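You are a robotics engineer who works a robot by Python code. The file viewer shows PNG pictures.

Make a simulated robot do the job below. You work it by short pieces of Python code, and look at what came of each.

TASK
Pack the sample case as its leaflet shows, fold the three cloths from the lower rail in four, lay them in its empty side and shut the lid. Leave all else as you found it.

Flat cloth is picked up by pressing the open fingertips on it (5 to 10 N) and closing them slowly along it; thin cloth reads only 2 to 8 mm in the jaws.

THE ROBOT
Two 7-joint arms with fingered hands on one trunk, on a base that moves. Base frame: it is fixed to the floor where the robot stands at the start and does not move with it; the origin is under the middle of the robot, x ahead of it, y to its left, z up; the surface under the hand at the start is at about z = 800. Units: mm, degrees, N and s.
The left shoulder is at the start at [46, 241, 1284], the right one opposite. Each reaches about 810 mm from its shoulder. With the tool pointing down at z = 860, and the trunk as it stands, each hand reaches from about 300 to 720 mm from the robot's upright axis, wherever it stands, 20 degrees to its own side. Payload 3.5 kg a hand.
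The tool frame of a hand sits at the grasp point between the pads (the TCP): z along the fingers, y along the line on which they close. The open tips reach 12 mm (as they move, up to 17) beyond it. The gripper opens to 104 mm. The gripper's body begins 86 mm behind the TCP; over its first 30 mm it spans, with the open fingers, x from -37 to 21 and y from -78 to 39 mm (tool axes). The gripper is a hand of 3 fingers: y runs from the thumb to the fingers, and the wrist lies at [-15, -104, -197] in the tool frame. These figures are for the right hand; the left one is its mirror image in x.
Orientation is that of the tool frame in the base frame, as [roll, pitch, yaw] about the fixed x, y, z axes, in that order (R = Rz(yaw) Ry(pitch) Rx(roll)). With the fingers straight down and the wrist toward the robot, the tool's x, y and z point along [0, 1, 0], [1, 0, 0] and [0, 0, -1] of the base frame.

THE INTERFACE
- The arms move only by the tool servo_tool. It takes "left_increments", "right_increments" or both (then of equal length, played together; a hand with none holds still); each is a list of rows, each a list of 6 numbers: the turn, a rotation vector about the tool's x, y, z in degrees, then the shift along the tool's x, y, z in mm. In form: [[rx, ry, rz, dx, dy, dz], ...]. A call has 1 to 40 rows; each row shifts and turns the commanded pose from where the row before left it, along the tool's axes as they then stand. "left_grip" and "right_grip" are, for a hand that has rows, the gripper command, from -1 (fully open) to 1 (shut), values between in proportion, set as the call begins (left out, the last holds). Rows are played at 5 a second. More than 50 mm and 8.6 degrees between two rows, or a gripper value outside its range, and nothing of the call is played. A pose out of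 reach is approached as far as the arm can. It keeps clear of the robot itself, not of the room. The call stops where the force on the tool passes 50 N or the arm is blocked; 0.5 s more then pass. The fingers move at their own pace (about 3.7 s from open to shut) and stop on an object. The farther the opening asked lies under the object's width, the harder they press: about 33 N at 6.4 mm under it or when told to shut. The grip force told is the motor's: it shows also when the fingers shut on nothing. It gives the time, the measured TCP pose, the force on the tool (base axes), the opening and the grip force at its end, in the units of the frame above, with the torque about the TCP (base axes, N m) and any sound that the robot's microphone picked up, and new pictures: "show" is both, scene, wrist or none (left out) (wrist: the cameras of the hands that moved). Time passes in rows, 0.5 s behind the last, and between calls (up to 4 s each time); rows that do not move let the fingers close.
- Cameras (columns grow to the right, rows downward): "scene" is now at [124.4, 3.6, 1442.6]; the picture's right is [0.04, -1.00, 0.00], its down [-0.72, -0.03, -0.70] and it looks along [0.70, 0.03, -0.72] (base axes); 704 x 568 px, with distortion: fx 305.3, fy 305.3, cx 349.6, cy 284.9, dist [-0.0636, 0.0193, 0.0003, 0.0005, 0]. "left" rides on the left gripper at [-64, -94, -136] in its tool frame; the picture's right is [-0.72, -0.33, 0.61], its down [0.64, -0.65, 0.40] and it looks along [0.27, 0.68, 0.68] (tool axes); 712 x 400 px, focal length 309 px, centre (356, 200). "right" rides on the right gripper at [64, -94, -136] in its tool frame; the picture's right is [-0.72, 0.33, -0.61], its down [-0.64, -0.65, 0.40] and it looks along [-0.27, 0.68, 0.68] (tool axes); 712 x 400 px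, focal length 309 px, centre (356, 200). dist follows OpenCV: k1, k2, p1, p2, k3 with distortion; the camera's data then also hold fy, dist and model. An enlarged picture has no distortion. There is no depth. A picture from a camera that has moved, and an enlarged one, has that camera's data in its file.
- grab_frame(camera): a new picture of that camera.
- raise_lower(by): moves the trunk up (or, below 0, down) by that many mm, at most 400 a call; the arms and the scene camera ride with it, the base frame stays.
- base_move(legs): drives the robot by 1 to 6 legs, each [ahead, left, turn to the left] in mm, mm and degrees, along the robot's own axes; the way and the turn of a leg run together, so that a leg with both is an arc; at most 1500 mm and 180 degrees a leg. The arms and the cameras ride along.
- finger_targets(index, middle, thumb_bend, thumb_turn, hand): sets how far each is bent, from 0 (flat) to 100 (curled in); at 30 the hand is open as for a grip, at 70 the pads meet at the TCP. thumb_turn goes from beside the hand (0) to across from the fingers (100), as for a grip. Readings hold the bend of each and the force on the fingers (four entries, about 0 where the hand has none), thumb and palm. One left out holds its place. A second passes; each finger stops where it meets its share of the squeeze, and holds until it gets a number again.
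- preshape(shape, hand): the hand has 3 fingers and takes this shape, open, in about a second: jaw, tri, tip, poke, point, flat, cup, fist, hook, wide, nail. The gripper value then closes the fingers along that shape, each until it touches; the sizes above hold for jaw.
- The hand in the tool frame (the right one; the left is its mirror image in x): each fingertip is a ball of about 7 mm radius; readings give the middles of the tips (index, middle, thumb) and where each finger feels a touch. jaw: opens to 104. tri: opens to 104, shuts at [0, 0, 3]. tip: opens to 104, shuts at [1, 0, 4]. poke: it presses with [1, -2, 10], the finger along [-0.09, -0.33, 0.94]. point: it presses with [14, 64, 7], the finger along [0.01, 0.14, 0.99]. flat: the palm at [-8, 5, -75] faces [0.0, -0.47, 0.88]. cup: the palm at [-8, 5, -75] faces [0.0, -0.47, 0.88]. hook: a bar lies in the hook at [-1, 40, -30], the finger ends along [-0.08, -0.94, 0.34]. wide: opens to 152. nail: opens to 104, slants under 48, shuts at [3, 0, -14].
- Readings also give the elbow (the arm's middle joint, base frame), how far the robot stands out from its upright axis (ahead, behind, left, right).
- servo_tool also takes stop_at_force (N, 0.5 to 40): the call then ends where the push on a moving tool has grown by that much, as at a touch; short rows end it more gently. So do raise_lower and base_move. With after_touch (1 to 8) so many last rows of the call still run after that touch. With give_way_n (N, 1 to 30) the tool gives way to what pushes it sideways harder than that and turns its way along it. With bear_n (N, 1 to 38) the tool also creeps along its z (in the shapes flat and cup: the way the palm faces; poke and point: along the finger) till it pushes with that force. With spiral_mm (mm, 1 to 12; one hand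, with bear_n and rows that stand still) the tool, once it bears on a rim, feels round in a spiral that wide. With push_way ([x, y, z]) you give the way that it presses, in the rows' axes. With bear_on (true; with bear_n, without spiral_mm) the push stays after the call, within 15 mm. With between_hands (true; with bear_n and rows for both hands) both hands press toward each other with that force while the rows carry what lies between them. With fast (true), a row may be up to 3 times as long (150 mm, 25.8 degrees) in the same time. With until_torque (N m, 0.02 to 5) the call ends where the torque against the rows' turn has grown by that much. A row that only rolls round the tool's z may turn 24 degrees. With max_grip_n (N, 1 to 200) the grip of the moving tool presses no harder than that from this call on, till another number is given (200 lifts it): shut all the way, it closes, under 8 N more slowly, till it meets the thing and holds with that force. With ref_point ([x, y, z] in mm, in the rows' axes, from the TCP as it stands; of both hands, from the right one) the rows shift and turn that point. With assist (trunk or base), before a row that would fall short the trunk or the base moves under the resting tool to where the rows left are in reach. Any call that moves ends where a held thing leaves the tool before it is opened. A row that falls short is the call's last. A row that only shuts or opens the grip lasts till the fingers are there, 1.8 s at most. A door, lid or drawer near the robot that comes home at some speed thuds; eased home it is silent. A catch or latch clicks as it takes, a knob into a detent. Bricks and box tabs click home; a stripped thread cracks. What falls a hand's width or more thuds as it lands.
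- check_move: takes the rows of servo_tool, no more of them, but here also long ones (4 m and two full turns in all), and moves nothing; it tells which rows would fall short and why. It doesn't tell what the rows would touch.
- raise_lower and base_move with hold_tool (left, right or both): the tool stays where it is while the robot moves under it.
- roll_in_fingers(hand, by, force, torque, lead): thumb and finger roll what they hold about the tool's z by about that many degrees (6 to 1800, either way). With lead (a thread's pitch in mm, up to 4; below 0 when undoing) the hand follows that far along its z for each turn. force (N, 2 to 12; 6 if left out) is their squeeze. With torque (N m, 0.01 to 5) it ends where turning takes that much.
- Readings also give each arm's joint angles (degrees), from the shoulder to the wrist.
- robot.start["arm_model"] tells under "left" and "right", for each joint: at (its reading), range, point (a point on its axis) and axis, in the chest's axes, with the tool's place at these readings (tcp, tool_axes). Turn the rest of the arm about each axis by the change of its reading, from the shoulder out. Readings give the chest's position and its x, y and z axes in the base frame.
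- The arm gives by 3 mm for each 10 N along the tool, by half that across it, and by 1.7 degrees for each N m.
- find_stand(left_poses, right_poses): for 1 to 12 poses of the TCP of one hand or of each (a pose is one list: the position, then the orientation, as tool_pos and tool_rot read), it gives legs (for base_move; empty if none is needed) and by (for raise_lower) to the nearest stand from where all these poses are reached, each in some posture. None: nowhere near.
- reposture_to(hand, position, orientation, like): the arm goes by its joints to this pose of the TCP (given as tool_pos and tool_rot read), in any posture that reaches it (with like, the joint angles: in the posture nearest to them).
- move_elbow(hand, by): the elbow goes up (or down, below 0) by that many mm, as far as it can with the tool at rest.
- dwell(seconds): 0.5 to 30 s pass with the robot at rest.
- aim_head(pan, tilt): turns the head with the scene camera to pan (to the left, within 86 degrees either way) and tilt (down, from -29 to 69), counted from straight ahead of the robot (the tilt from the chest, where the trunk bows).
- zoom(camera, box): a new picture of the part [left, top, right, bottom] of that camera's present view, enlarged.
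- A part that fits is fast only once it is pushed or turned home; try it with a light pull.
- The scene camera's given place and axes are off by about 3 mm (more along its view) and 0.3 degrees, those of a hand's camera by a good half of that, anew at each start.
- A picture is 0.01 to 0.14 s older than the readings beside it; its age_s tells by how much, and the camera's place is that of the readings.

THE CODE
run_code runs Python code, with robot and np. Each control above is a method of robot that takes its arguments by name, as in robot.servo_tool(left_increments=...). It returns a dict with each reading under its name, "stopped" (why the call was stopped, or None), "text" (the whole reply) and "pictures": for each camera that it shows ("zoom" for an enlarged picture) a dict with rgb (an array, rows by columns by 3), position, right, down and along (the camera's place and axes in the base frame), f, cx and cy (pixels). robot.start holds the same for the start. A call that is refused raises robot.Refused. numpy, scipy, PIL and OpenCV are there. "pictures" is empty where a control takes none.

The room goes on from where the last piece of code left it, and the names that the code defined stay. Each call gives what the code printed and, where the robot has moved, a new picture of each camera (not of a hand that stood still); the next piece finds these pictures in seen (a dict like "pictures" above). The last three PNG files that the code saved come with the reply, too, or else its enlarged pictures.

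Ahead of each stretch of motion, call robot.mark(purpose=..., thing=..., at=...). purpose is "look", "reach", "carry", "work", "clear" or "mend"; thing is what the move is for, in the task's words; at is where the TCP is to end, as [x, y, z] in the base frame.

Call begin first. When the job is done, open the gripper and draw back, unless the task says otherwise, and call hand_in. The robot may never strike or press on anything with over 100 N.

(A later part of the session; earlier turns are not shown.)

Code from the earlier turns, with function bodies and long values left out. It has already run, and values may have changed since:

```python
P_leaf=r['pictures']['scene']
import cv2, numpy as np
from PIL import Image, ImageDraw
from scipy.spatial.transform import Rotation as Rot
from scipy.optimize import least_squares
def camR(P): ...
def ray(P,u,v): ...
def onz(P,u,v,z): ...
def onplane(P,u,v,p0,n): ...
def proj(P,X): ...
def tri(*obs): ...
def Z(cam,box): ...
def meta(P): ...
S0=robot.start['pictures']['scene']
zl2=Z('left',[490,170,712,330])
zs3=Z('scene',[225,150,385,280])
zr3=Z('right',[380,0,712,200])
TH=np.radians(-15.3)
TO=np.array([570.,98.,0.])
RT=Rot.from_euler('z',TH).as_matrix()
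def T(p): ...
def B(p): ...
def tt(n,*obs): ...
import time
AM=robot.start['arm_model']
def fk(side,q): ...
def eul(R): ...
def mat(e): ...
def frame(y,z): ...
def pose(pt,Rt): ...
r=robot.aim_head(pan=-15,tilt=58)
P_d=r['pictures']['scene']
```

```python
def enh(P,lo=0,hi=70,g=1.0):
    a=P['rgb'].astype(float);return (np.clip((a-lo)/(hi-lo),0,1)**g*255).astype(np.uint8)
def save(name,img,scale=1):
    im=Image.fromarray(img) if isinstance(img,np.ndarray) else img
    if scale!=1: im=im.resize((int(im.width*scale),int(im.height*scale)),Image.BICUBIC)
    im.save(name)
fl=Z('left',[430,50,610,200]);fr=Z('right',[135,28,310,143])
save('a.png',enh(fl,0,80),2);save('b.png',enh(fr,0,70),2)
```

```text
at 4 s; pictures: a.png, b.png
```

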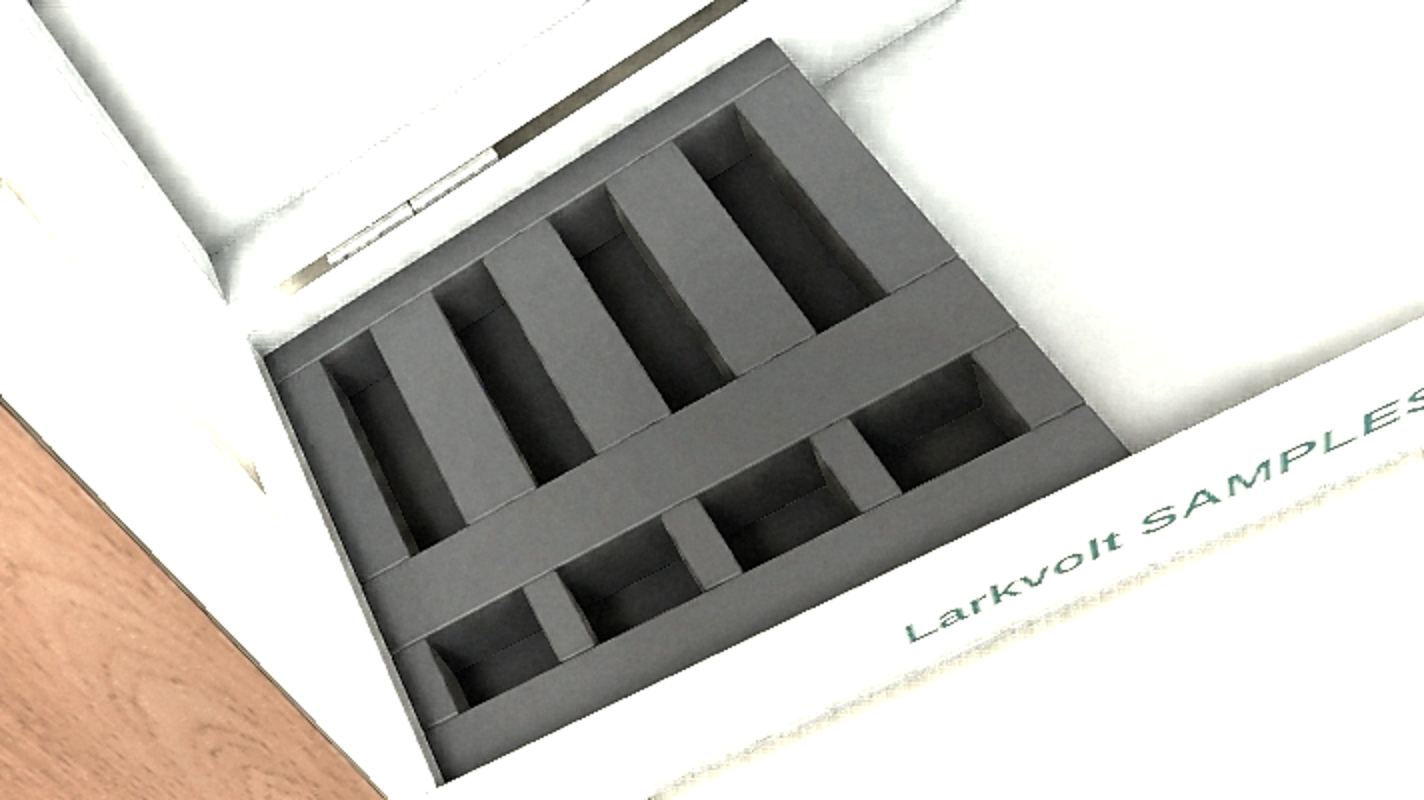

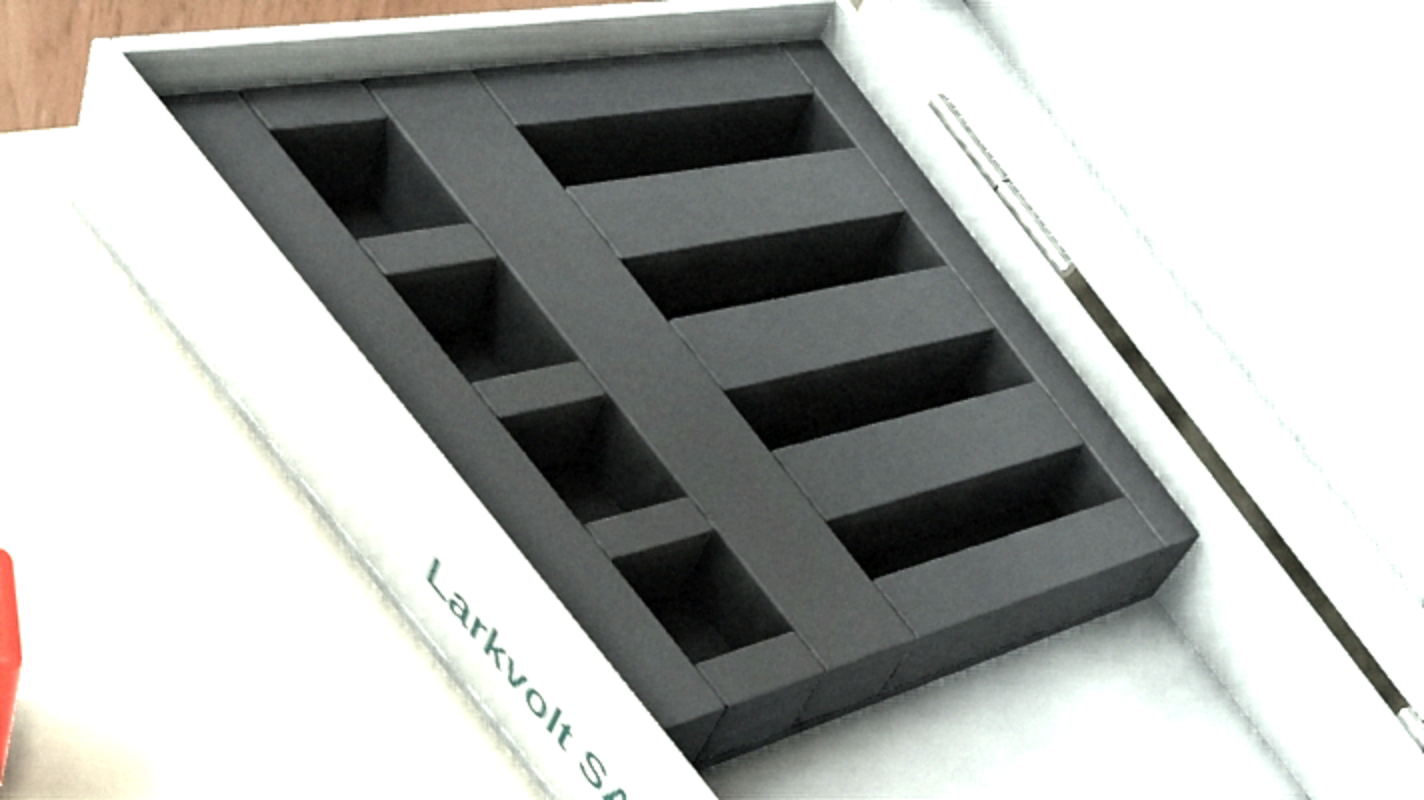

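```python
cl=[[(321,360),(369,331),(469,524),(413,555)],[(431,293),(483,261),(597,453),(536,487)],[(549,220),(607,185),(737,376),(671,413)],[(674,143),(736,106),(891,293),(819,333)],
[(424,638),(522,587),(560,661),(459,712)],[(556,570),(662,514),(705,591),(598,644)],[(698,497),(810,438),(861,514),(743,572)],[(849,417),(973,353),(1031,428),(903,491)]]
cr=[[(813,92),(855,148),(565,187),(517,126)],[(902,211),(945,266),(670,319),(622,259)],[(994,328),(1035,381),(772,450),(725,391)],[(1084,444),(1124,496),(873,579),(827,521)],
[(387,119),(471,223),(359,239),(271,129)],[(496,258),(580,361),(472,382),(386,275)],[(606,394),(688,497),(586,523),(499,417)],[(713,529),(794,631),(696,663),(612,559)]]
cl=np.array(cl,float)/2;cr=np.array(cr,float)/2
def foam(par):
    x,y,z,yaw,pitch,sl,sw,d,pl,pw=par
    Rz=Rot.from_euler('z',yaw,degrees=True).as_matrix();out=[]
    for k in range(8):
        i=k%4;cu,l,w=(0,sl,sw) if k<4 else (-d,pl,pw)
        out.append([np.array([x,y,z])+Rz@np.array([cu+a*l/2,-i*pitch+b*w/2,0]) for a,b in((1,1),(1,-1),(-1,-1),(-1,1))])
    return np.array(out)
def res(par):
    X=foam(par[:10]).reshape(-1,3)
    return np.r_[(proj(fl,X)+par[10:12]-cl.reshape(-1,2)).ravel(),(proj(fr,X)+par[12:14]-cr.reshape(-1,2)).ravel(),par[10:14]*0.2]
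s=least_squares(res,[850,-30,840,-15,40,96,19,90,32,32,0,0,0,0]);np.set_printoptions(precision=2);print(s.x,np.abs(s.fun).max(),np.std(s.fun))
FO=s.x[:10];print(T(FO[:3]))
print(T(onz(fl,771/2,38/2,FO[2])),T(onz(fr,1198/2,537/2,FO[2])),T(onz(fl,264/2,356/2,FO[2])),T(onz(fr,822/2,41/2,FO[2])))
# slot depth
for P,a,b in [(fl,(736,106),(751,153)),(fl,(607,185),(624,231)),(fl,(973,353),(982,403)),(fl,(810,438),(825,483))]:
    p=onz(P,a[0]/2,a[1]/2,FO[2]);print(onplane(P,b[0]/2,b[1]/2,p,RT[:,0])-p)
```

```text
[846.73 -30.15 841.08 -15.37  40.37  93.55  18.53  91.7   28.8   30.4   -1.25  -1.29   0.19   2.95] 1.235935278334523 0.4461468976460018
[300.74 -50.59 841.08]
[ 365.65 -199.07  841.08] [ 360.82 -201.12  841.08] [366.42 -24.62 841.08] [362.35 -27.48 841.08]
[  0.1    0.35 -21.16]
[  0.25   0.91 -22.  ]
[  0.19   0.68 -22.3 ]
[  0.13   0.47 -22.4 ]
at 4 s; pictures: none, as the robot has not moved
```

```python
def ik_all(side,p,R,chest_p,chest_R,n=72):
    """analytic-ish: sweep elbow swivel by numeric IK; returns list of (margin,q,elbow,wrist)"""
    m=AM[side];rng=np.array(m['range']);pc=chest_R.T@(p-chest_p);Rc=chest_R.T@R;out=[]
    rs=np.random.RandomState(0)
    def f(q):
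        pp,RR,_=fk(side,q);return np.r_[(pp-pc),Rot.from_matrix(RR@Rc.T).as_rotvec()*300,0.02*((q-rng.mean(1))/(rng[:,1]-rng[:,0])*2)**3*20]
    for i in range(n):
        q0=rng[:,0]+(0.15+0.7*rs.rand(7))*(rng[:,1]-rng[:,0])
        s=least_squares(f,q0,bounds=(rng[:,0],rng[:,1]),max_nfev=40)
        if np.linalg.norm(s.fun[:6])<1.0:
            pts=fk(side,s.x)[2]@chest_R.T+chest_p
            out.append((float(np.min(np.minimum(s.x-rng[:,0],rng[:,1]-s.x))),s.x,pts[3],pts[5]))
    out.sort(key=lambda a:-a[0]);return out
PR={'redfar':([181,-611,812],frame([0,-1,0],[-1,0,-1])),'yelfar':([81,-763,812],frame([0,-1,0],[-1,0,-1])),'s1R':([300,-50,866],frame([1,0,0],[0,1,-1])),'s4R':([300,-171,866],frame([1,0,0],[0,1,-1])),
'tealL':([69,-325,812],frame([1,0,0],[0,-1,-1])),'white':([125,-473,812],frame([0,1,0],[1,0,-1])),'wch':([276,-738,842],frame([1,0,0],[0,0,-1])),'tch':([123,-999,842],frame([1,0,0],[0,0,-1])),'p3':([209,-131,855],frame([1,0,0],[0,0,-1]))}
PL={'red':([147,-611,812],frame([0,-1,0],[1,0,-1])),'s1L':([300,-50,866],frame([1,0,0],[0,-1,-1])),'tealL':([69,-325,812],frame([1,0,0],[0,-1,-1])),'s3R':([300,-131,866],frame([1,0,0],[0,1,-1])),'rch':([61,-132,842],frame([1,0,0],[0,0,-1])),'p1':([209,-50,855],frame([1,0,0],[0,0,-1]))}
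def fs(l=None,r=None):
    kw={}
    if l: kw['left_poses']=[pose(*x) for x in l]
    if r: kw['right_poses']=[pose(*x) for x in r]
    o=robot.find_stand(**kw);L=o.get('legs');
    return o['text'].replace('\n',' '),(T([L[0][0],L[0][1],0]) if L else None)
print(fs(r=list(PR.values())))
print(fs(r=[v for k,v in PR.items() if k!='tch']))
print(fs(r=[v for k,v in PR.items() if k not in('tch','redfar')],l=list(PL.values())))
for k,v in PR.items(): print(k,fs(r=[v]))
```

```text
('legs: [[225.0, -150.0, 0.0], [0.0, 0.0, 15.0]] by: -100.0', array([-267.33, -330.25,    0.  ]))
('legs: [[150.0, -75.0, 0.0], [0.0, 0.0, 15.0]] by: -200.0', array([-359.46, -277.7 ,    0.  ]))
('legs: None by: None', None)
redfar ('legs: [[150.0, -75.0, 0.0]] by: -300.0', array([-359.46, -277.7 ,    0.  ]))
yelfar ('legs: [[75.0, -75.0, 0.0]] by: -300.0', array([-431.81, -297.49,    0.  ]))
s1R ('legs: [[150.0, 0.0, 0.0]] by: -200.0', array([-379.25, -205.35,    0.  ]))
s4R ('legs: [[75.0, 0.0, 0.0]] by: -300.0', array([-451.6 , -225.14,    0.  ]))
tealL ('legs: [] by: -200.0', None)
white ('legs: [] by: -100.0', None)
wch ('legs: [[150.0, -150.0, 0.0]] by: -100.0', array([-339.67, -350.04,    0.  ]))
tch ('legs: [[75.0, -300.0, 0.0]] by: 0.0', array([-372.43, -514.51,    0.  ]))
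p3 ('legs: [[150.0, 0.0, 0.0]] by: -100.0', array([-379.25, -205.35,    0.  ]))
at 4 s; pictures: scene
```

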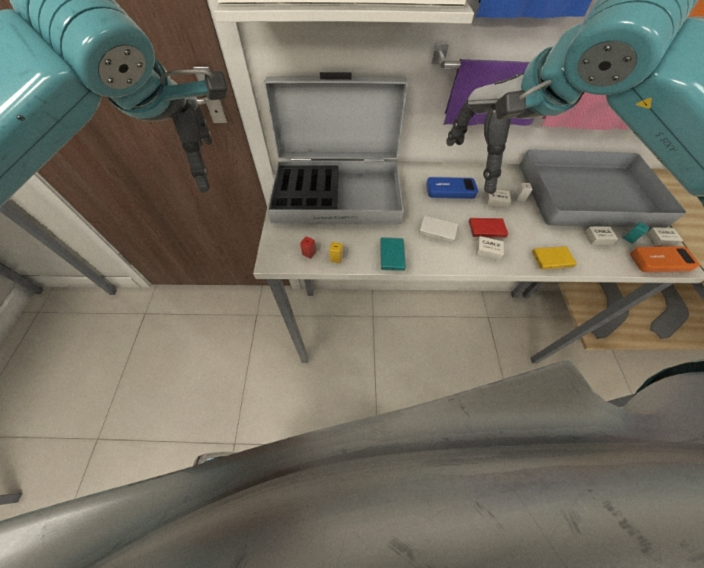

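```python
robot.mark(purpose="reach",thing="red power bank",at=[448,-302,955])
r=robot.raise_lower(by=-180)
print(r['text']);LAST=r
```

```text
clock: 6.8
left_tool_pos: [558.8, 95.1, 952.9]
left_tool_rot: [179.9, 0.2, 90.1]
left_contact_force: [-0.1, 0.0, -0.3]
left_torque: [-0.02, -0.02, -0.01]
left_finger_gap: 103.7
left_grasp_force: 0.0
left_shape: jaw
left_bend: [30.0, 30.0, 30.0, 97.0]
left_finger forces: [0.1, 0.1, 0.0, 0.0, 0.0, 0.1]
left_fingertips: [[-5.7, 58.1, 3.5], [10.9, 59.2, 3.7], [0.2, -59.1, 1.6]]
left_joint angles: [72.8, 16.6, -43.1, 109.7, 30.0, -113.3, 51.1]
left_elbow: [365.0, 308.0, 972.0]
right_tool_pos: [447.9, -301.4, 956.0]
right_tool_rot: [-179.9, 0.0, 90.0]
right_contact_force: [0.4, 0.3, 0.3]
right_torque: [-0.05, 0.08, 0.0]
right_finger_gap: 103.7
right_grasp_force: 0.1
right_shape: jaw
right_bend: [30.0, 30.0, 30.0, 97.0]
right_finger forces: [0.0, 0.0, 0.1, 0.0, 0.0, 0.0]
right_fingertips: [[5.6, 58.3, 2.8], [-10.3, 58.9, 4.5], [0.6, -59.0, 2.5]]
right_joint angles: [60.2, 73.9, -30.1, 138.2, -114.7, 89.6, -126.0]
right_elbow: [188.0, -526.0, 1053.0]
trunk travel left (down, up): [-200.0, 554.0]
robot x, y, heading: [-1.0, -0.2, -0.3]
stands out: [640.0, 240.0, 380.0, 600.0]
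chest position: [79.3, 0.1, 1105.8]
chest axes: [[0.9752, 0.0, -0.2213], [0.0, 1.0, -0.0001], [0.2213, 0.0, 0.9752]]
head pan, tilt: [-15.0, 57.9]
at 7 s; pictures: scene, right, left
```

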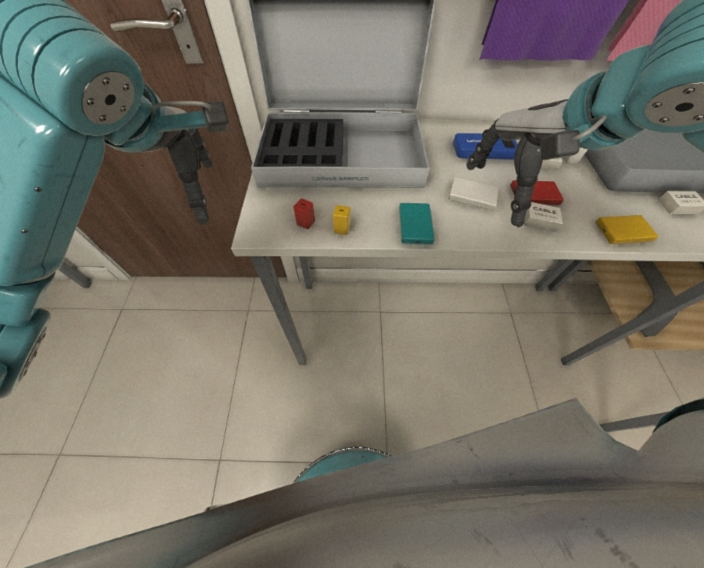

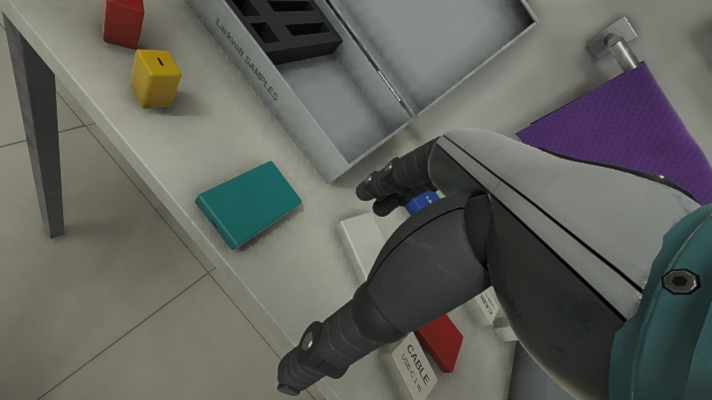

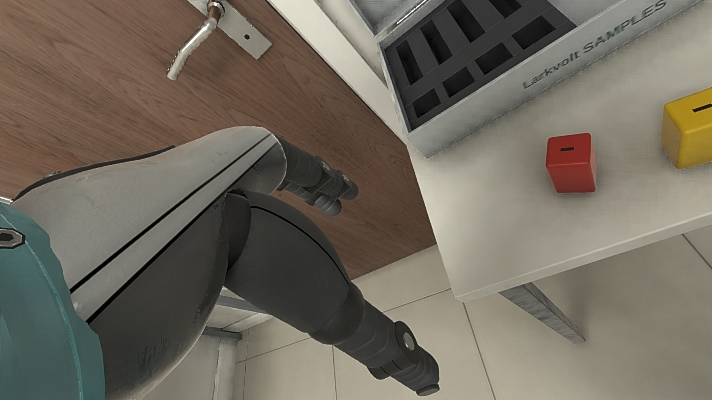

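```python
S1=seen['scene'];R1=seen['right'];L1=seen['left']
for z in (300,400,500,600,700): print(onz(S1,345,447,z))
CH_P=np.array(LAST['chest position']);CH_R=np.array(LAST['chest axes']).T
def stand_chest(u,v,hd):
    Rz=Rot.from_euler('z',hd,degrees=True).as_matrix()
    return B([u,v,0])+Rz@CH_P,Rz@CH_R
t0=time.time()
for st in [(-290,-300,0),(-290,-300,12),(-290,-330,-15)]:
    cp,cR=stand_chest(*st);print(st)
    for k,(p,R) in PR.items():
        o=ik_all('right',B(p),RT@R,cp,cR,n=5)
        print('  ',k,None if not o else (round(o[0][0]),np.round(o[0][1]),np.round(T(o[0][2]))))
print(time.time()-t0)
```

```text
[241.43 -21.07 300.  ]
[234.79 -20.71 400.  ]
[228.16 -20.35 500.  ]
[221.53 -20.   600.  ]
[214.9  -19.64 700.  ]
(-290, -300, 0)
   redfar (7, array([-58., 140.,  27.,  86., 112., -99., 118.]), array([ 144., -620., 1157.]))
   yelfar (24, array([-31., 118.,  -4., 105., -87.,  91., -66.]), array([  53., -732., 1182.]))
   s1R (34, array([ 71.,  11., -67.,  87.,  21., -59., 104.]), array([ 130., -469.,  952.]))
   s4R (37, array([ 65.,  33., -63., 107.,  27., -58., 101.]), array([ 117., -586.,  948.]))
   tealL (2, array([   4.,  -21.,  -48.,  117.,  -87., -110.,    3.]), array([-189., -388.,  828.]))
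   white None
   wch (38, array([-14.,  60.,  41., 106.,  60., -70.,  11.]), array([ -99., -779.,  973.]))
   tch (35, array([  -8.,  112.,  -83.,   59., -117.,  -58., -109.]), array([ -21., -776., 1182.]))
   p3 (25, array([ 111.,    2., -107.,   95., -119.,   86.,  -66.]), array([ 154., -409., 1134.]))
(-290, -300, 12)
   redfar (21, array([-43., 126.,   7.,  97., -70.,  92., -61.]), array([ 165., -608., 1179.]))
   yelfar (29, array([ -6., 118., -44., 109., -86.,  78., -68.]), array([  88., -685., 1213.]))
   s1R (41, array([ 63.,  28., -58., 103.,  18., -66., 107.]), array([ 160., -471.,  934.]))
   s4R (24, array([ 40.,  40., -33., 120.,  24., -66.,  91.]), array([ 108., -569.,  897.]))
   tealL (4, array([  -2.,  -19.,  -40.,  127.,  -90., -110.,    2.]), array([-188., -387.,  826.]))
   white None
   wch (37, array([129.,  31., 110., 107., 114.,  67.,  58.]), array([ 189., -525., 1200.]))
   tch (32, array([ -27.,   94., -113.,   43.,  104.,   83.,   73.]), array([  37., -743., 1105.]))
   p3 (23, array([ 111.,   19., -108.,  110., -120.,   92.,  -58.]), array([ 201., -396., 1133.]))
(-290, -330, -15)
   redfar (3, array([ 107.,   17., -132.,   64.,  -73.,  112.,  -67.]), array([ 106., -635., 1105.]))
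   yelfar (8, array([  47.,  -15.,   35.,   96.,  -93., -107.,   13.]), array([  -5., -504.,  870.]))
   s1R (6, array([  89.,  -17.,  -93.,   53., -140.,   38.,  -71.]), array([  81., -453., 1035.]))
   s4R (28, array([ 70.,   5., -67.,  84.,  29., -53.,  90.]), array([  71., -567.,  947.]))
   tealL None
   white None
   wch (41, array([ 39.,  57., -15., 102.,  51., -74.,  19.]), array([ -89., -818.,  961.]))
   tch (42, array([ 36., 104., -55.,  75., -37.,  34., 130.]), array([-192., -869., 1152.]))
   p3 (0, array([ 93., -23., -90.,  66.,  44., -89.,  90.]), array([  72., -424., 1058.]))
7.6955344676971436
at 7 s; pictures: none, as the robot has not moved
```

```python
from scipy.spatial.transform import Slerp
def cur(side): return np.array(LAST[side+'_tool_pos'],float),mat(LAST[side+'_tool_rot'])
def rows_from(p0,R0,poses):
    rows=[];p,R=p0,R0
    for p1,R1 in poses:
        rows.append([float(x) for x in np.r_[Rot.from_matrix(R.T@R1).as_rotvec(degrees=True),R.T@(p1-p)]]);p,R=p1,R1
    return rows
p0,Rr=cur('right')
o=robot.check_move(right_increments=rows_from(p0,Rr,[(p0+[50,0,30],Rr),(p0+[100,-100,30],Rot.from_euler('z',-90,degrees=True).as_matrix()@Rr)]))
print(o)
o=robot.check_move(right_increments=rows_from(p0,Rr,[(p0+[450,0,30],Rr)]))
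print(o['text'])
zw=Z('scene',[440,165,510,222])
zc=Z('scene',[470,0,660,150])
```

```text
{'stopped': None, 'text': 'every row is in reach\nright fingertips at the last pose, as now bent (base frame): [[555.0, -460.0, 981.0], [537.0, -461.0, 980.0], [548.0, -343.0, 983.0]]', 'every row is in reach': '', 'right fingertips at the last pose, as now bent (base frame)': [[555.0, -460.0, 981.0], [537.0, -461.0, 980.0], [548.0, -343.0, 983.0]], 'pictures': {}}
right hand would fall short: row 1 (row 1: joint 7 at its end (1 is at the shoulder); short by 131.0 mm and 0.0 degrees; no clear posture reaches the last pose from here; it does with the base 200.0 mm ahead and 0.0 to the left; with assist the robot looks for a place from which the rows are in reach)
right fingertips at the last pose, as now bent (base frame): [[956.0, -296.0, 981.0], [957.0, -313.0, 980.0], [839.0, -302.0, 982.0]]
at 7 s; pictures: scene, 049_zoom.png, 050_zoom.png
```

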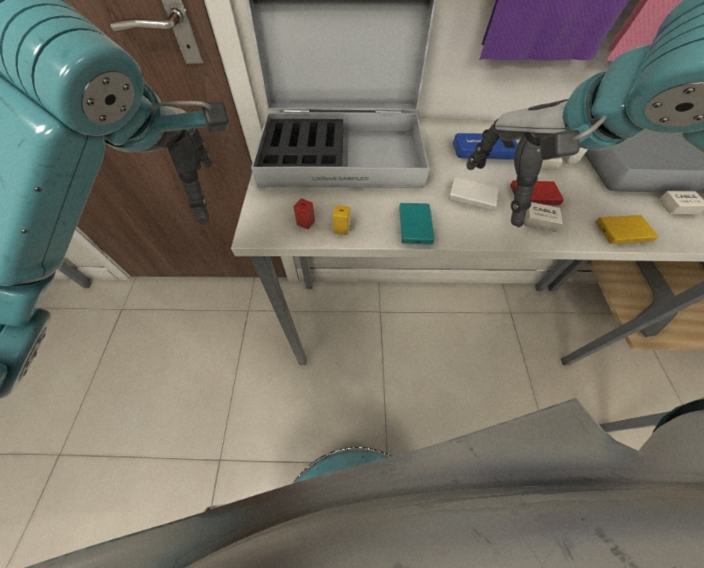

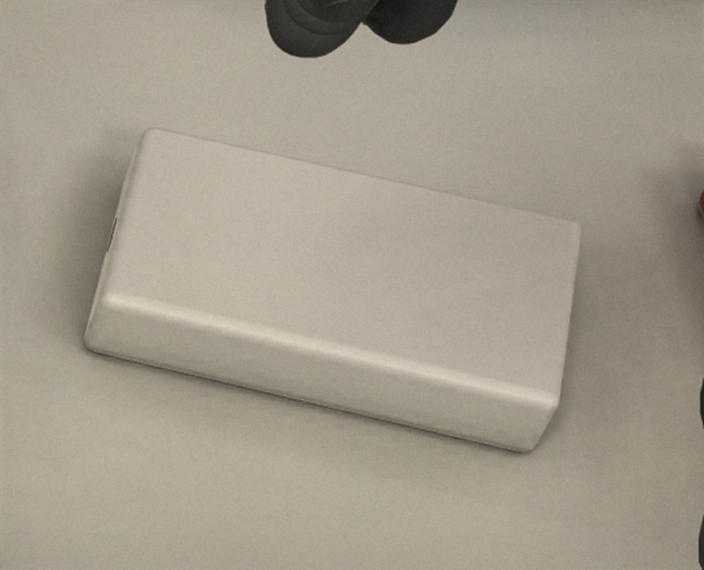

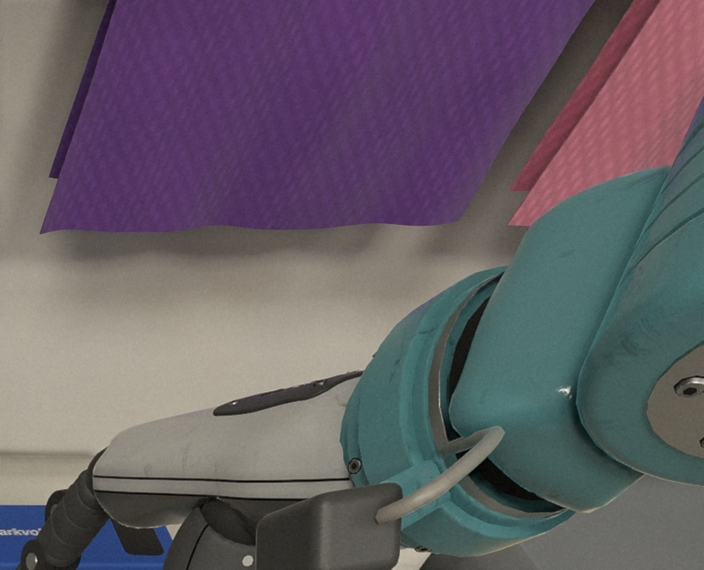

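```python
def ang(a): return np.array([np.cos(np.radians(a)),np.sin(np.radians(a)),0.])
ZU=np.array([0,0,1.])
def pick_pose(c,pa,side_sign,tilt,off=17,z=813):
    # pa: port direction (deg, table frame). side_sign +1: will lean left in the slot
    p=ang(pa);e=-side_sign*np.cross(p,ZU)
    return np.array([c[0],c[1],z])+e*off,frame(-p,-(e*np.sin(np.radians(tilt))+ZU*np.cos(np.radians(tilt))))
def slot_pose(i,side_sign,tilt,z=866):
    return np.array([300.5,-50.5-40.4*i,z]),frame([1,0,0],-(side_sign*np.array([0,1,0])*np.sin(np.radians(tilt))+ZU*np.cos(np.radians(tilt))))
DOWN=frame([1,0,0],[0,0,-1])
PL={'red':pick_pose((164,-611),90,1,38),'s1':slot_pose(0,1,52),'tealR':pick_pose((69,-342),179,1,38),'s3':slot_pose(2,1,52),'white':pick_pose((142,-473),70,1,38),'s4':slot_pose(3,1,52),'rch':([61,-132,842],DOWN),'p1':([209,-50,855],DOWN),'p2':([209,-90,855],DOWN)}
PR={'yel':pick_pose((64,-763),96,-1,38),'s2':slot_pose(1,-1,52),'wch':([276,-738,842],DOWN),'tch':([123,-999,842],DOWN),'p3':([209,-131,855],DOWN)}
print(fs(l=list(PL.values()),r=list(PR.values())))
print(fs(l=list(PL.values())))
print(fs(l=list(PL.values())+[pick_pose((64,-763),96,1,38)]))
print(fs(r=list(PR.values())))
for st in [(-320,-400,-5),(-320,-480,-15)]:
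    cp,cR=stand_chest(*st);print(st)
    for sd,D in (('left',PL),('right',PR)):
      for k,(p,R) in D.items():
        o=ik_all(sd,B(p),RT@R,cp,cR,n=6)
        print('  ',sd,k,None if not o else (round(o[0][0]),np.round(o[0][1]),np.round(T(o[0][2]))))
```

```text
('legs: None by: None', None)
('legs: [[300.0, -150.0, 0.0], [0.0, 0.0, -60.0]] by: 200.0', array([-194.99, -310.46,    0.  ]))
('legs: [[150.0, -75.0, 0.0], [0.0, 0.0, -90.0]] by: 100.0', array([-359.46, -277.7 ,    0.  ]))
('legs: [[300.0, -225.0, 0.0]] by: 0.0', array([-175.2, -382.8,    0. ]))
(-320, -400, -5)
   left red (3, array([ 72., -20., -88.,  78.,  27., -55.,  -9.]), array([ -10., -231.,  964.]))
   left s1 (49, array([ 65.,  32., -27.,  53.,  94., -66.,  -1.]), array([-74.,  42., 961.]))
   left tealR (0, array([  22.,  -23.,  -62.,  101.,  -60., -112.,    9.]), array([-186., -275.,  839.]))
   left s3 (58, array([ 64.,  35., -42.,  69.,  96., -52.,  13.]), array([-83.,  48., 957.]))
   left white (36, array([ 76.,  13., -86., 106.,  52., -45., -37.]), array([ -8., -60., 966.]))
   left s4 (56, array([ 63.,  33., -43.,  74.,  90., -50.,  21.]), array([-79.,  37., 948.]))
   left rch None
   left p1 (37, array([  90.,   57.,  -83.,  107., -124.,   61., -133.]), array([-127.,  121., 1064.]))
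   left p2 (34, array([  90.,   52.,  -83.,  110., -127.,   65., -127.]), array([-107.,  109., 1058.]))
   right yel (14, array([-48., 133.,  23., 110., -81.,  93., -51.]), array([  56., -791., 1183.]))
   right s2 (17, array([ 79.,  -6., -76.,  57.,  25., -38., 107.]), array([  79., -510.,  988.]))
   right wch (34, array([  72.,   82.,  -68.,  110., -123.,   55., -133.]), array([ -65., -898., 1076.]))
   right tch (39, array([-21.,  52.,  63.,  91.,  72., -76., -23.]), array([-214., -883.,  957.]))
   right p3 None
(-320, -480, -15)
   left red (27, array([ 58.,   4., -72., 107.,  19., -69., -17.]), array([  -1., -242.,  894.]))
   left s1 (38, array([ 61.,  46., -12.,  42.,  98., -77., -13.]), array([-47., -25., 978.]))
   left tealR (9, array([   9.,  -14.,  -45.,  125.,  -67., -104.,   -5.]), array([-222., -334.,  814.]))
   left s3 (48, array([ 48.,  45., -12.,  67.,  95., -67.,   4.]), array([-75., -28., 941.]))
   left white (19, array([  46.,   33.,  -53.,  125., -127.,   61.,  124.]), array([-62., -95., 889.]))
   left s4 (52, array([ 46.,  44., -14.,  75.,  92., -63.,  11.]), array([-79., -33., 932.]))
   left rch None
   left p1 (36, array([ 30.,  64.,  -8., 108.,  57., -72.,  20.]), array([-158.,   32.,  981.]))
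   left p2 (31, array([  80.,   79.,  -75.,  113., -120.,   56., -139.]), array([-143.,   53., 1077.]))
   right yel None
   right s2 None
   right wch (35, array([ 61.,  47., -46., 105.,  40., -80.,  43.]), array([ -39., -924.,  969.]))
   right tch (35, array([-14.,  62.,  37., 109.,  67., -68.,   2.]), array([-254., -995.,  978.]))
   right p3 None
at 7 s; pictures: scene
```

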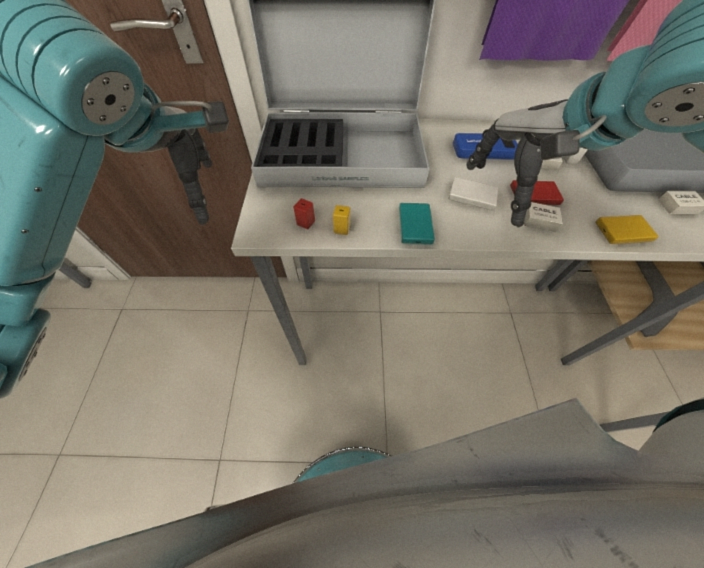

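```python
def zero_model(side):
    m=AM[side];R=np.eye(3);ax=[]
    for i in range(7):
        a=np.array(m['axis'][i]);a=a/np.linalg.norm(a);ax.append(R@a)
        R=R@Rot.from_rotvec(a*np.radians(-m['at'][i])).as_matrix()
    p,R0_,pts=fk(side,[0]*7)
    return np.round(np.array(ax)),pts,R0_,R0_.T@(pts[5]-p)
ZM={s:zero_model(s) for s in('left','right')}
for s in ZM: print(ZM[s][0].tolist())
PSI=np.radians(np.arange(-180,180,4.))
def wrap(a): return (a+180)%360-180
def ik_sweep(side,p,R,cp,cR):
    ax,pts,Rz0,wo=ZM[side];rng=np.array(AM[side]['range'])
    pc=cR.T@(p-cp);Rc=cR.T@R;w=pc+Rc@wo;s=pts[1];d=w-s;D=np.linalg.norm(d)
    e0=pts[3]-s;f0=pts[5]-pts[3];L1,L2=np.linalg.norm(e0),np.linalg.norm(f0)
    c=(D*D-L1*L1-L2*L2)/(2*L1*L2)
    if abs(c)>1: return None
    q4=np.arccos(c)+np.arccos(e0@f0/L1/L2)
    R4=Rot.from_rotvec(ax[3]*q4).as_matrix();wl=e0+R4@f0
    n=d/D
    def basis(n,e):
        b=e-n*(e@n);b/=np.linalg.norm(b);return np.c_[n,b,np.cross(n,b)]
    Rs0=basis(n,np.array([0,0,-1.]))@basis(wl/np.linalg.norm(wl),e0).T
    Rs=Rot.from_rotvec(PSI[:,None]*n)*Rot.from_matrix(Rs0)
    def dec(Rr,A):
        seq=''.join('XYZ'[int(np.argmax(np.abs(a)))] for a in A);sg=np.array([a.sum() for a in A])
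        e=Rr.as_euler(seq,degrees=True)
        e2=np.c_[e[:,0]+180,-e[:,1] if seq[0]==seq[2] else 180-e[:,1],e[:,2]+180]
        return wrap(e*sg),wrap(e2*sg)
    sh=dec(Rs,ax[:3]);wr=dec((Rs*Rot.from_matrix(R4)).inv()*Rot.from_matrix(Rc@Rz0.T),ax[4:])
    el=Rs.apply(e0)+s
    Q=np.array([np.c_[a,np.full(len(PSI),np.degrees(q4)),b] for a in sh for b in wr])
    mar=np.minimum(Q-rng[:,0],rng[:,1]-Q).min(2)
    return Q,mar,el,w
def body_clear(el,w,pc):
    # rough: chest as box x<125,|y|<170 (chest frame), z -450..120
    out=np.full(len(el),1e9)
    for t in np.linspace(0,1,6):
        P=el*(1-t)+w*t
        dd=np.linalg.norm(np.maximum(np.abs(P-[10,0,-160])-[115,150,290],0),axis=1);out=np.minimum(out,dd-50)
    return out
def best(side,pt,Rt,cp,cR,minz=900):
    o=ik_sweep(side,B(pt),RT@Rt,cp,cR)
    if o is None: return -99,None,None
    Q,mar,el,w=o;ew=T(el@cR.T+cp)
    sc=np.minimum(mar,np.minimum(body_clear(el,w,None)/2,np.where(ew[:,0]>-70,(ew[:,2]-minz+40)/2,99))[None])
    sc=np.minimum(sc,(Q[0,0,3]-20))
    i,j=np.unravel_index(np.argmax(sc),sc.shape);return sc[i,j],Q[i,j],ew[j]
cp,cR=stand_chest(-320,-480,-15);print(best('left',*PL['s1'],cp,cR))
q=best('left',*PL['s1'],cp,cR)[1];print(T(cR@fk('left',q)[0]+cp))
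import warnings;warnings.simplefilter('ignore')
PA={'red':PL['red'],'yel':pick_pose((64,-763),96,1,38),'s1':slot_pose(0,1,52),'s2':slot_pose(1,1,52),'white':PL['white'],'s4':PL['s4'],'tealL':pick_pose((69,-342),179,-1,38),'s3R':slot_pose(2,-1,52),'tealR':PL['tealR'],'s3':PL['s3']}
resu=[]
for u in (-290,-340,-400):
  for v in range(-700,-199,50):
    for hd in range(-75,-4,10):
        cp,cR=stand_chest(u,v,hd);sc={k:best('left',*x,cp,cR)[0] for k,x in PA.items()}
        t=max(min(sc['tealL'],sc['s3R']),min(sc['tealR'],sc['s3']))
        resu.append((min(sc['red'],sc['yel'],sc['s1'],sc['s2']),min(sc['white'],sc['s4'],t),u,v,hd,{k:round(x) for k,x in sc.items()}))
resu.sort(key=lambda a:-a[0])
for x in resu[:8]: print(x)
resu.sort(key=lambda a:-min(a[:2]))
for x in resu[:8]: print(x)
```

```text
[[0.0, -1.0, 0.0], [1.0, 0.0, -0.0], [-0.0, -0.0, 1.0], [0.0, -1.0, -0.0], [-0.0, -0.0, 1.0], [0.0, -1.0, 0.0], [0.0, 0.0, 1.0]]
[[0.0, -1.0, 0.0], [-1.0, 0.0, -0.0], [0.0, 0.0, -1.0], [0.0, -1.0, -0.0], [0.0, 0.0, -1.0], [0.0, -1.0, -0.0], [-0.0, 0.0, -1.0]]
(np.float64(22.136693688934457), array([100.17,  22.38, 123.22,  42.14, -57.  , -92.48, -53.31]), array([  45.51, -100.46, 1073.22]))
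[300.44 -50.46 865.94]
(np.float64(30.616225646840064), np.float64(10.706187178606129), -400, -200, -75, {'red': 41, 'yel': 31, 's1': 38, 's2': 40, 'white': 12, 's4': 32, 'tealL': -11, 's3R': 28, 'tealR': 11, 's3': 42})
(np.float64(30.25429477707442), np.float64(7.497572542875105), -400, -300, -65, {'red': 30, 'yel': 33, 's1': 39, 's2': 40, 'white': 7, 's4': 47, 'tealL': -10, 's3R': 30, 'tealR': 10, 's3': 45})
(np.float64(30.119289301315888), np.float64(6.306108026609564), -400, -250, -75, {'red': 30, 'yel': 40, 's1': 34, 's2': 38, 'white': 6, 's4': 41, 'tealL': -11, 's3R': 29, 'tealR': 8, 's3': 40})
(np.float64(26.438690764725123), np.float64(9.946112413912118), -400, -350, -55, {'red': 31, 'yel': 26, 's1': 45, 's2': 47, 'white': 10, 's4': 52, 'tealL': -7, 's3R': 29, 'tealR': 12, 's3': 50})
(np.float64(25.134455728929225), np.float64(3.629379673969794), -340, -200, -75, {'red': 35, 'yel': 25, 's1': 34, 's2': 35, 'white': 4, 's4': 25, 'tealL': -17, 's3R': 19, 'tealR': 13, 's3': 30})
(np.float64(23.805522681609148), np.float64(-2.89200590334778), -340, -250, -75, {'red': 24, 'yel': 34, 's1': 29, 's2': 31, 'white': -3, 's4': 31, 'tealL': -17, 's3R': 15, 'tealR': 11, 's3': 35})
(np.float64(23.508512670668708), np.float64(-2.106055349997746), -340, -300, -65, {'red': 24, 'yel': 27, 's1': 33, 's2': 37, 'white': -2, 's4': 34, 'tealL': -16, 's3R': 17, 'tealR': 10, 's3': 38})
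(np.float64(23.068244765499486), np.float64(12.735438599117586), -400, -250, -65, {'red': 41, 'yel': 23, 's1': 44, 's2': 46, 'white': 13, 's4': 41, 'tealL': -10, 's3R': 26, 'tealR': 13, 's3': 46})
(np.float64(16.57636288224782), np.float64(12.983748503844623), -400, -300, -55, {'red': 41, 'yel': 17, 's1': 48, 's2': 51, 'white': 15, 's4': 46, 'tealL': -8, 's3R': 25, 'tealR': 13, 's3': 51})
(np.float64(23.068244765499486), np.float64(12.735438599117586), -400, -250, -65, {'red': 41, 'yel': 23, 's1': 44, 's2': 46, 'white': 13, 's4': 41, 'tealL': -10, 's3R': 26, 'tealR': 13, 's3': 46})
(np.float64(21.13319794891501), np.float64(11.40716600605316), -400, -400, -45, {'red': 33, 'yel': 21, 's1': 34, 's2': 46, 'white': 14, 's4': 61, 'tealL': -3, 's3R': 22, 'tealR': 11, 's3': 56})
(np.float64(11.247902275406886), np.float64(14.61254256323123), -400, -350, -45, {'red': 42, 'yel': 11, 's1': 49, 's2': 58, 'white': 18, 's4': 54, 'tealL': -4, 's3R': 19, 'tealR': 15, 's3': 59})
(np.float64(30.616225646840064), np.float64(10.706187178606129), -400, -200, -75, {'red': 41, 'yel': 31, 's1': 38, 's2': 40, 'white': 12, 's4': 32, 'tealL': -11, 's3R': 28, 'tealR': 11, 's3': 42})
(np.float64(26.438690764725123), np.float64(9.946112413912118), -400, -350, -55, {'red': 31, 'yel': 26, 's1': 45, 's2': 47, 'white': 10, 's4': 52, 'tealL': -7, 's3R': 29, 'tealR': 12, 's3': 50})
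(np.float64(10.775937824075214), np.float64(9.516626923027985), -340, -500, -25, {'red': 27, 'yel': 11, 's1': 11, 's2': 32, 'white': 13, 's4': 54, 'tealL': 1, 's3R': 26, 'tealR': 10, 's3': 44})
(np.float64(9.08018497124377), np.float64(12.366803240082277), -400, -450, -35, {'red': 35, 'yel': 17, 's1': 9, 's2': 30, 'white': 19, 's4': 51, 'tealL': 3, 's3R': 27, 'tealR': 12, 's3': 42})
at 7 s; pictures: none, as the robot has not moved
```

```python
def yawof(P,a,b,z):
    d=T(onz(P,*b,z))-T(onz(P,*a,z));return round(np.degrees(np.arctan2(d[1],d[0])),1),round(np.linalg.norm(d),1)
print('red',yawof(zl2,(400,147.5),(424,148),852),yawof(zl2,(378,121),(451,123),852),yawof(zl2,(375,172),(452,177),852),yawof(zl2,(376,122),(374,172),852))
print('yel',yawof(zl2,(613,113),(643,107),852),yawof(zl2,(569,92),(656,74),852),yawof(zl2,(568,93),(596,146),852))
resu=[]
for u in (-400,-440,-480,-520):
  for v in range(-450,-149,50):
    for hd in range(-80,-34,10):
        cp,cR=stand_chest(u,v,hd);sc={k:best('left',*x,cp,cR)[0] for k,x in PA.items()}
        t=max(min(sc['tealL'],sc['s3R']),min(sc['tealR'],sc['s3']))
        resu.append((min(sc['red'],sc['yel'],sc['s1'],sc['s2']),min(sc['white'],sc['s4'],t),u,v,hd,{k:round(x) for k,x in sc.items()}))
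resu.sort(key=lambda a:-min(a[:2]))
for x in resu[:10]: print(x[2:])
zq=Z('scene',[545,125,615,182])
zq1=Z('left',[520,70,712,205]);zq2=Z('right',[85,0,260,120])
```

```text
red (np.float64(-117.0), np.float64(8.7)) (np.float64(-118.8), np.float64(26.6)) (np.float64(-118.9), np.float64(27.5)) (np.float64(151.6), np.float64(24.7))
yel (np.float64(-100.4), np.float64(8.9)) (np.float64(-101.1), np.float64(26.6)) (np.float64(169.5), np.float64(24.4))
(-480, -250, -80, {'red': 37, 'yel': 49, 's1': 24, 's2': 38, 'white': 19, 's4': 47, 'tealL': 1, 's3R': 38, 'tealR': 19, 's3': 42})
(-520, -200, -80, {'red': 55, 'yel': 38, 's1': 23, 's2': 35, 'white': 32, 's4': 51, 'tealL': 7, 's3R': 39, 'tealR': 15, 's3': 44})
(-400, -400, -40, {'red': 38, 'yel': 14, 's1': 34, 's2': 46, 'white': 18, 's4': 62, 'tealL': -1, 's3R': 22, 'tealR': 14, 's3': 55})
(-440, -250, -60, {'red': 53, 'yel': 15, 's1': 51, 's2': 54, 'white': 24, 's4': 50, 'tealL': -2, 's3R': 22, 'tealR': 14, 's3': 55})
(-440, -350, -50, {'red': 43, 'yel': 21, 's1': 34, 's2': 45, 'white': 22, 's4': 60, 'tealL': 1, 's3R': 23, 'tealR': 13, 's3': 54})
(-400, -250, -60, {'red': 47, 'yel': 14, 's1': 47, 's2': 50, 'white': 17, 's4': 40, 'tealL': -8, 's3R': 23, 'tealR': 13, 's3': 45})
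(-480, -200, -70, {'red': 59, 'yel': 19, 's1': 49, 's2': 51, 'white': 30, 's4': 57, 'tealL': 2, 's3R': 27, 'tealR': 13, 's3': 54})
(-480, -250, -60, {'red': 56, 'yel': 16, 's1': 43, 's2': 51, 'white': 32, 's4': 62, 'tealL': 4, 's3R': 22, 'tealR': 13, 's3': 57})
(-480, -200, -80, {'red': 47, 'yel': 44, 's1': 40, 's2': 45, 'white': 23, 's4': 51, 'tealL': 0, 's3R': 36, 'tealR': 13, 's3': 48})
(-400, -200, -70, {'red': 47, 'yel': 20, 's1': 42, 's2': 46, 'white': 16, 's4': 35, 'tealL': -10, 's3R': 25, 'tealR': 13, 's3': 41})
at 7 s; pictures: 057_zoom.png, 058_zoom.png, 059_zoom.png
```

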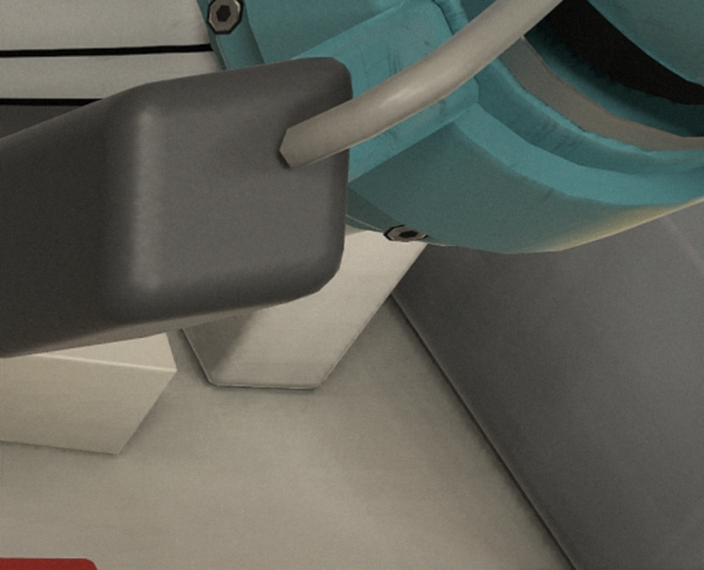

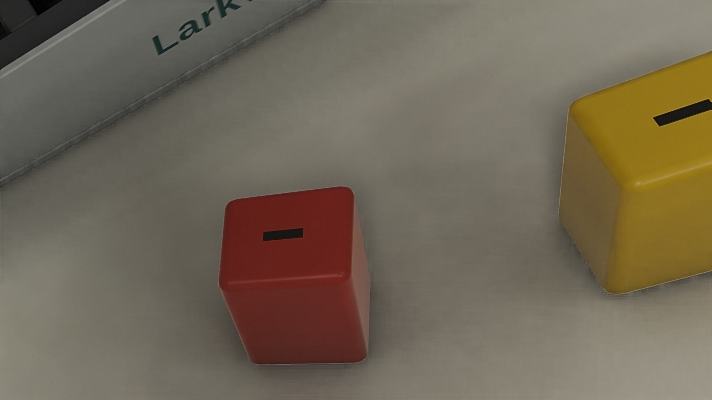

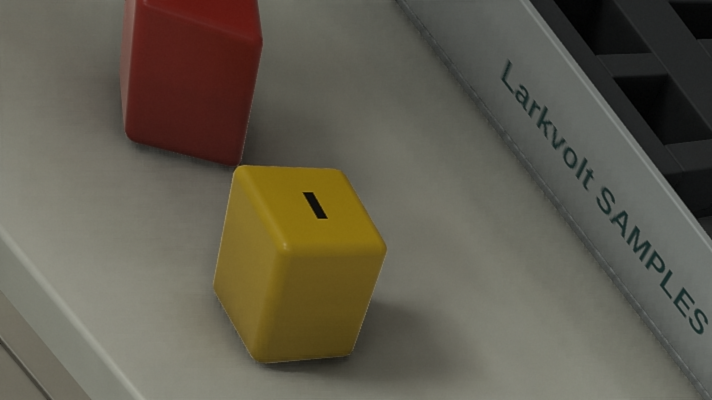

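```python
robot.mark(purpose="look",thing="room to the right",at=[448,-301,956])
r=robot.aim_head(pan=-84,tilt=15);LAST=r
save('a.png',r['pictures']['scene']['rgb'])
def base_pose():
    x,y,h=LAST['robot x, y, heading'];return np.array([x,y,0.]),Rot.from_euler('z',h,degrees=True).as_matrix()
def vcheck(side,poses,stand=None):
    W=[(B(p),RT@R) for p,R in poses]
    if stand is not None:
        bp,bR=base_pose();sR=Rot.from_euler('z',stand[2],degrees=True).as_matrix();sp=B([stand[0],stand[1],0])
        W=[(bp+bR@sR.T@(p-sp),bR@sR.T@R) for p,R in W]
    o=robot.check_move(**{side+'_increments':rows_from(*cur(side),W)})
    return o['text'].split('\n')[0]
def up(pr,dz): return (np.array(pr[0],float)+[0,0,dz],pr[1])
SA=(-440,-350,-52)
print(vcheck('left',[up(PA['red'],60),PA['red'],up(PA['red'],100),up(PA['s1'],80),PA['s1'],up(PA['s1'],80),up(PA['yel'],80),PA['yel'],up(PA['yel'],100),up(PA['s2'],80),PA['s2']],SA))
print(vcheck('left',[up(PA['s2'],80),up(PA['white'],80),PA['white'],up(PA['white'],100),up(PA['s4'],80),PA['s4'],up(PA['s4'],80),up(PA['tealR'],80),PA['tealR']],SA))
print(vcheck('left',[up(PA['s4'],80),up(PA['tealL'],80),PA['tealL'],up(PA['tealL'],100),up(PA['s3R'],80),PA['s3R']],(-440,-150,-52)))
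```

```text
every row is in reach
every row is in reach
every row is in reach
at 9 s; pictures: scene, a.png
```

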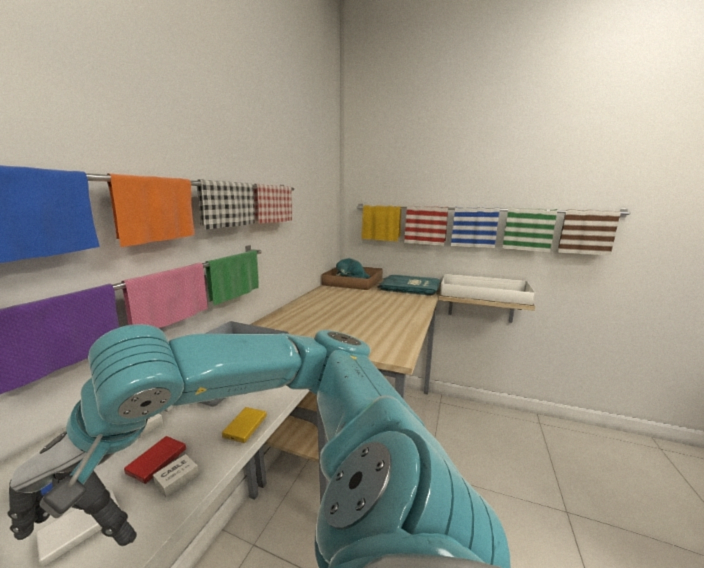

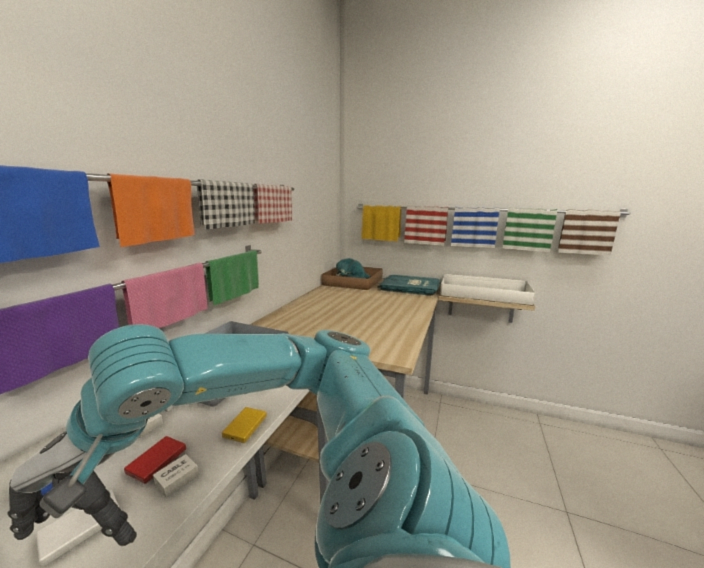

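```python
S2=seen['scene']
zc1=Z('scene',[0,235,140,400]);zc2=Z('scene',[110,235,280,335])
def drive_leg(st):
    bp,bR=base_pose();d=bR.T@(B([st[0],st[1],0])-bp);return [float(d[0]),float(d[1]),float(wrap(st[2]-LAST['robot x, y, heading'][2]))]
print(drive_leg(SA))
```

```text
[54.783973242738206, -123.00579370601002, -51.69999999999999]
at 9 s; pictures: 065_zoom.png, 066_zoom.png
```

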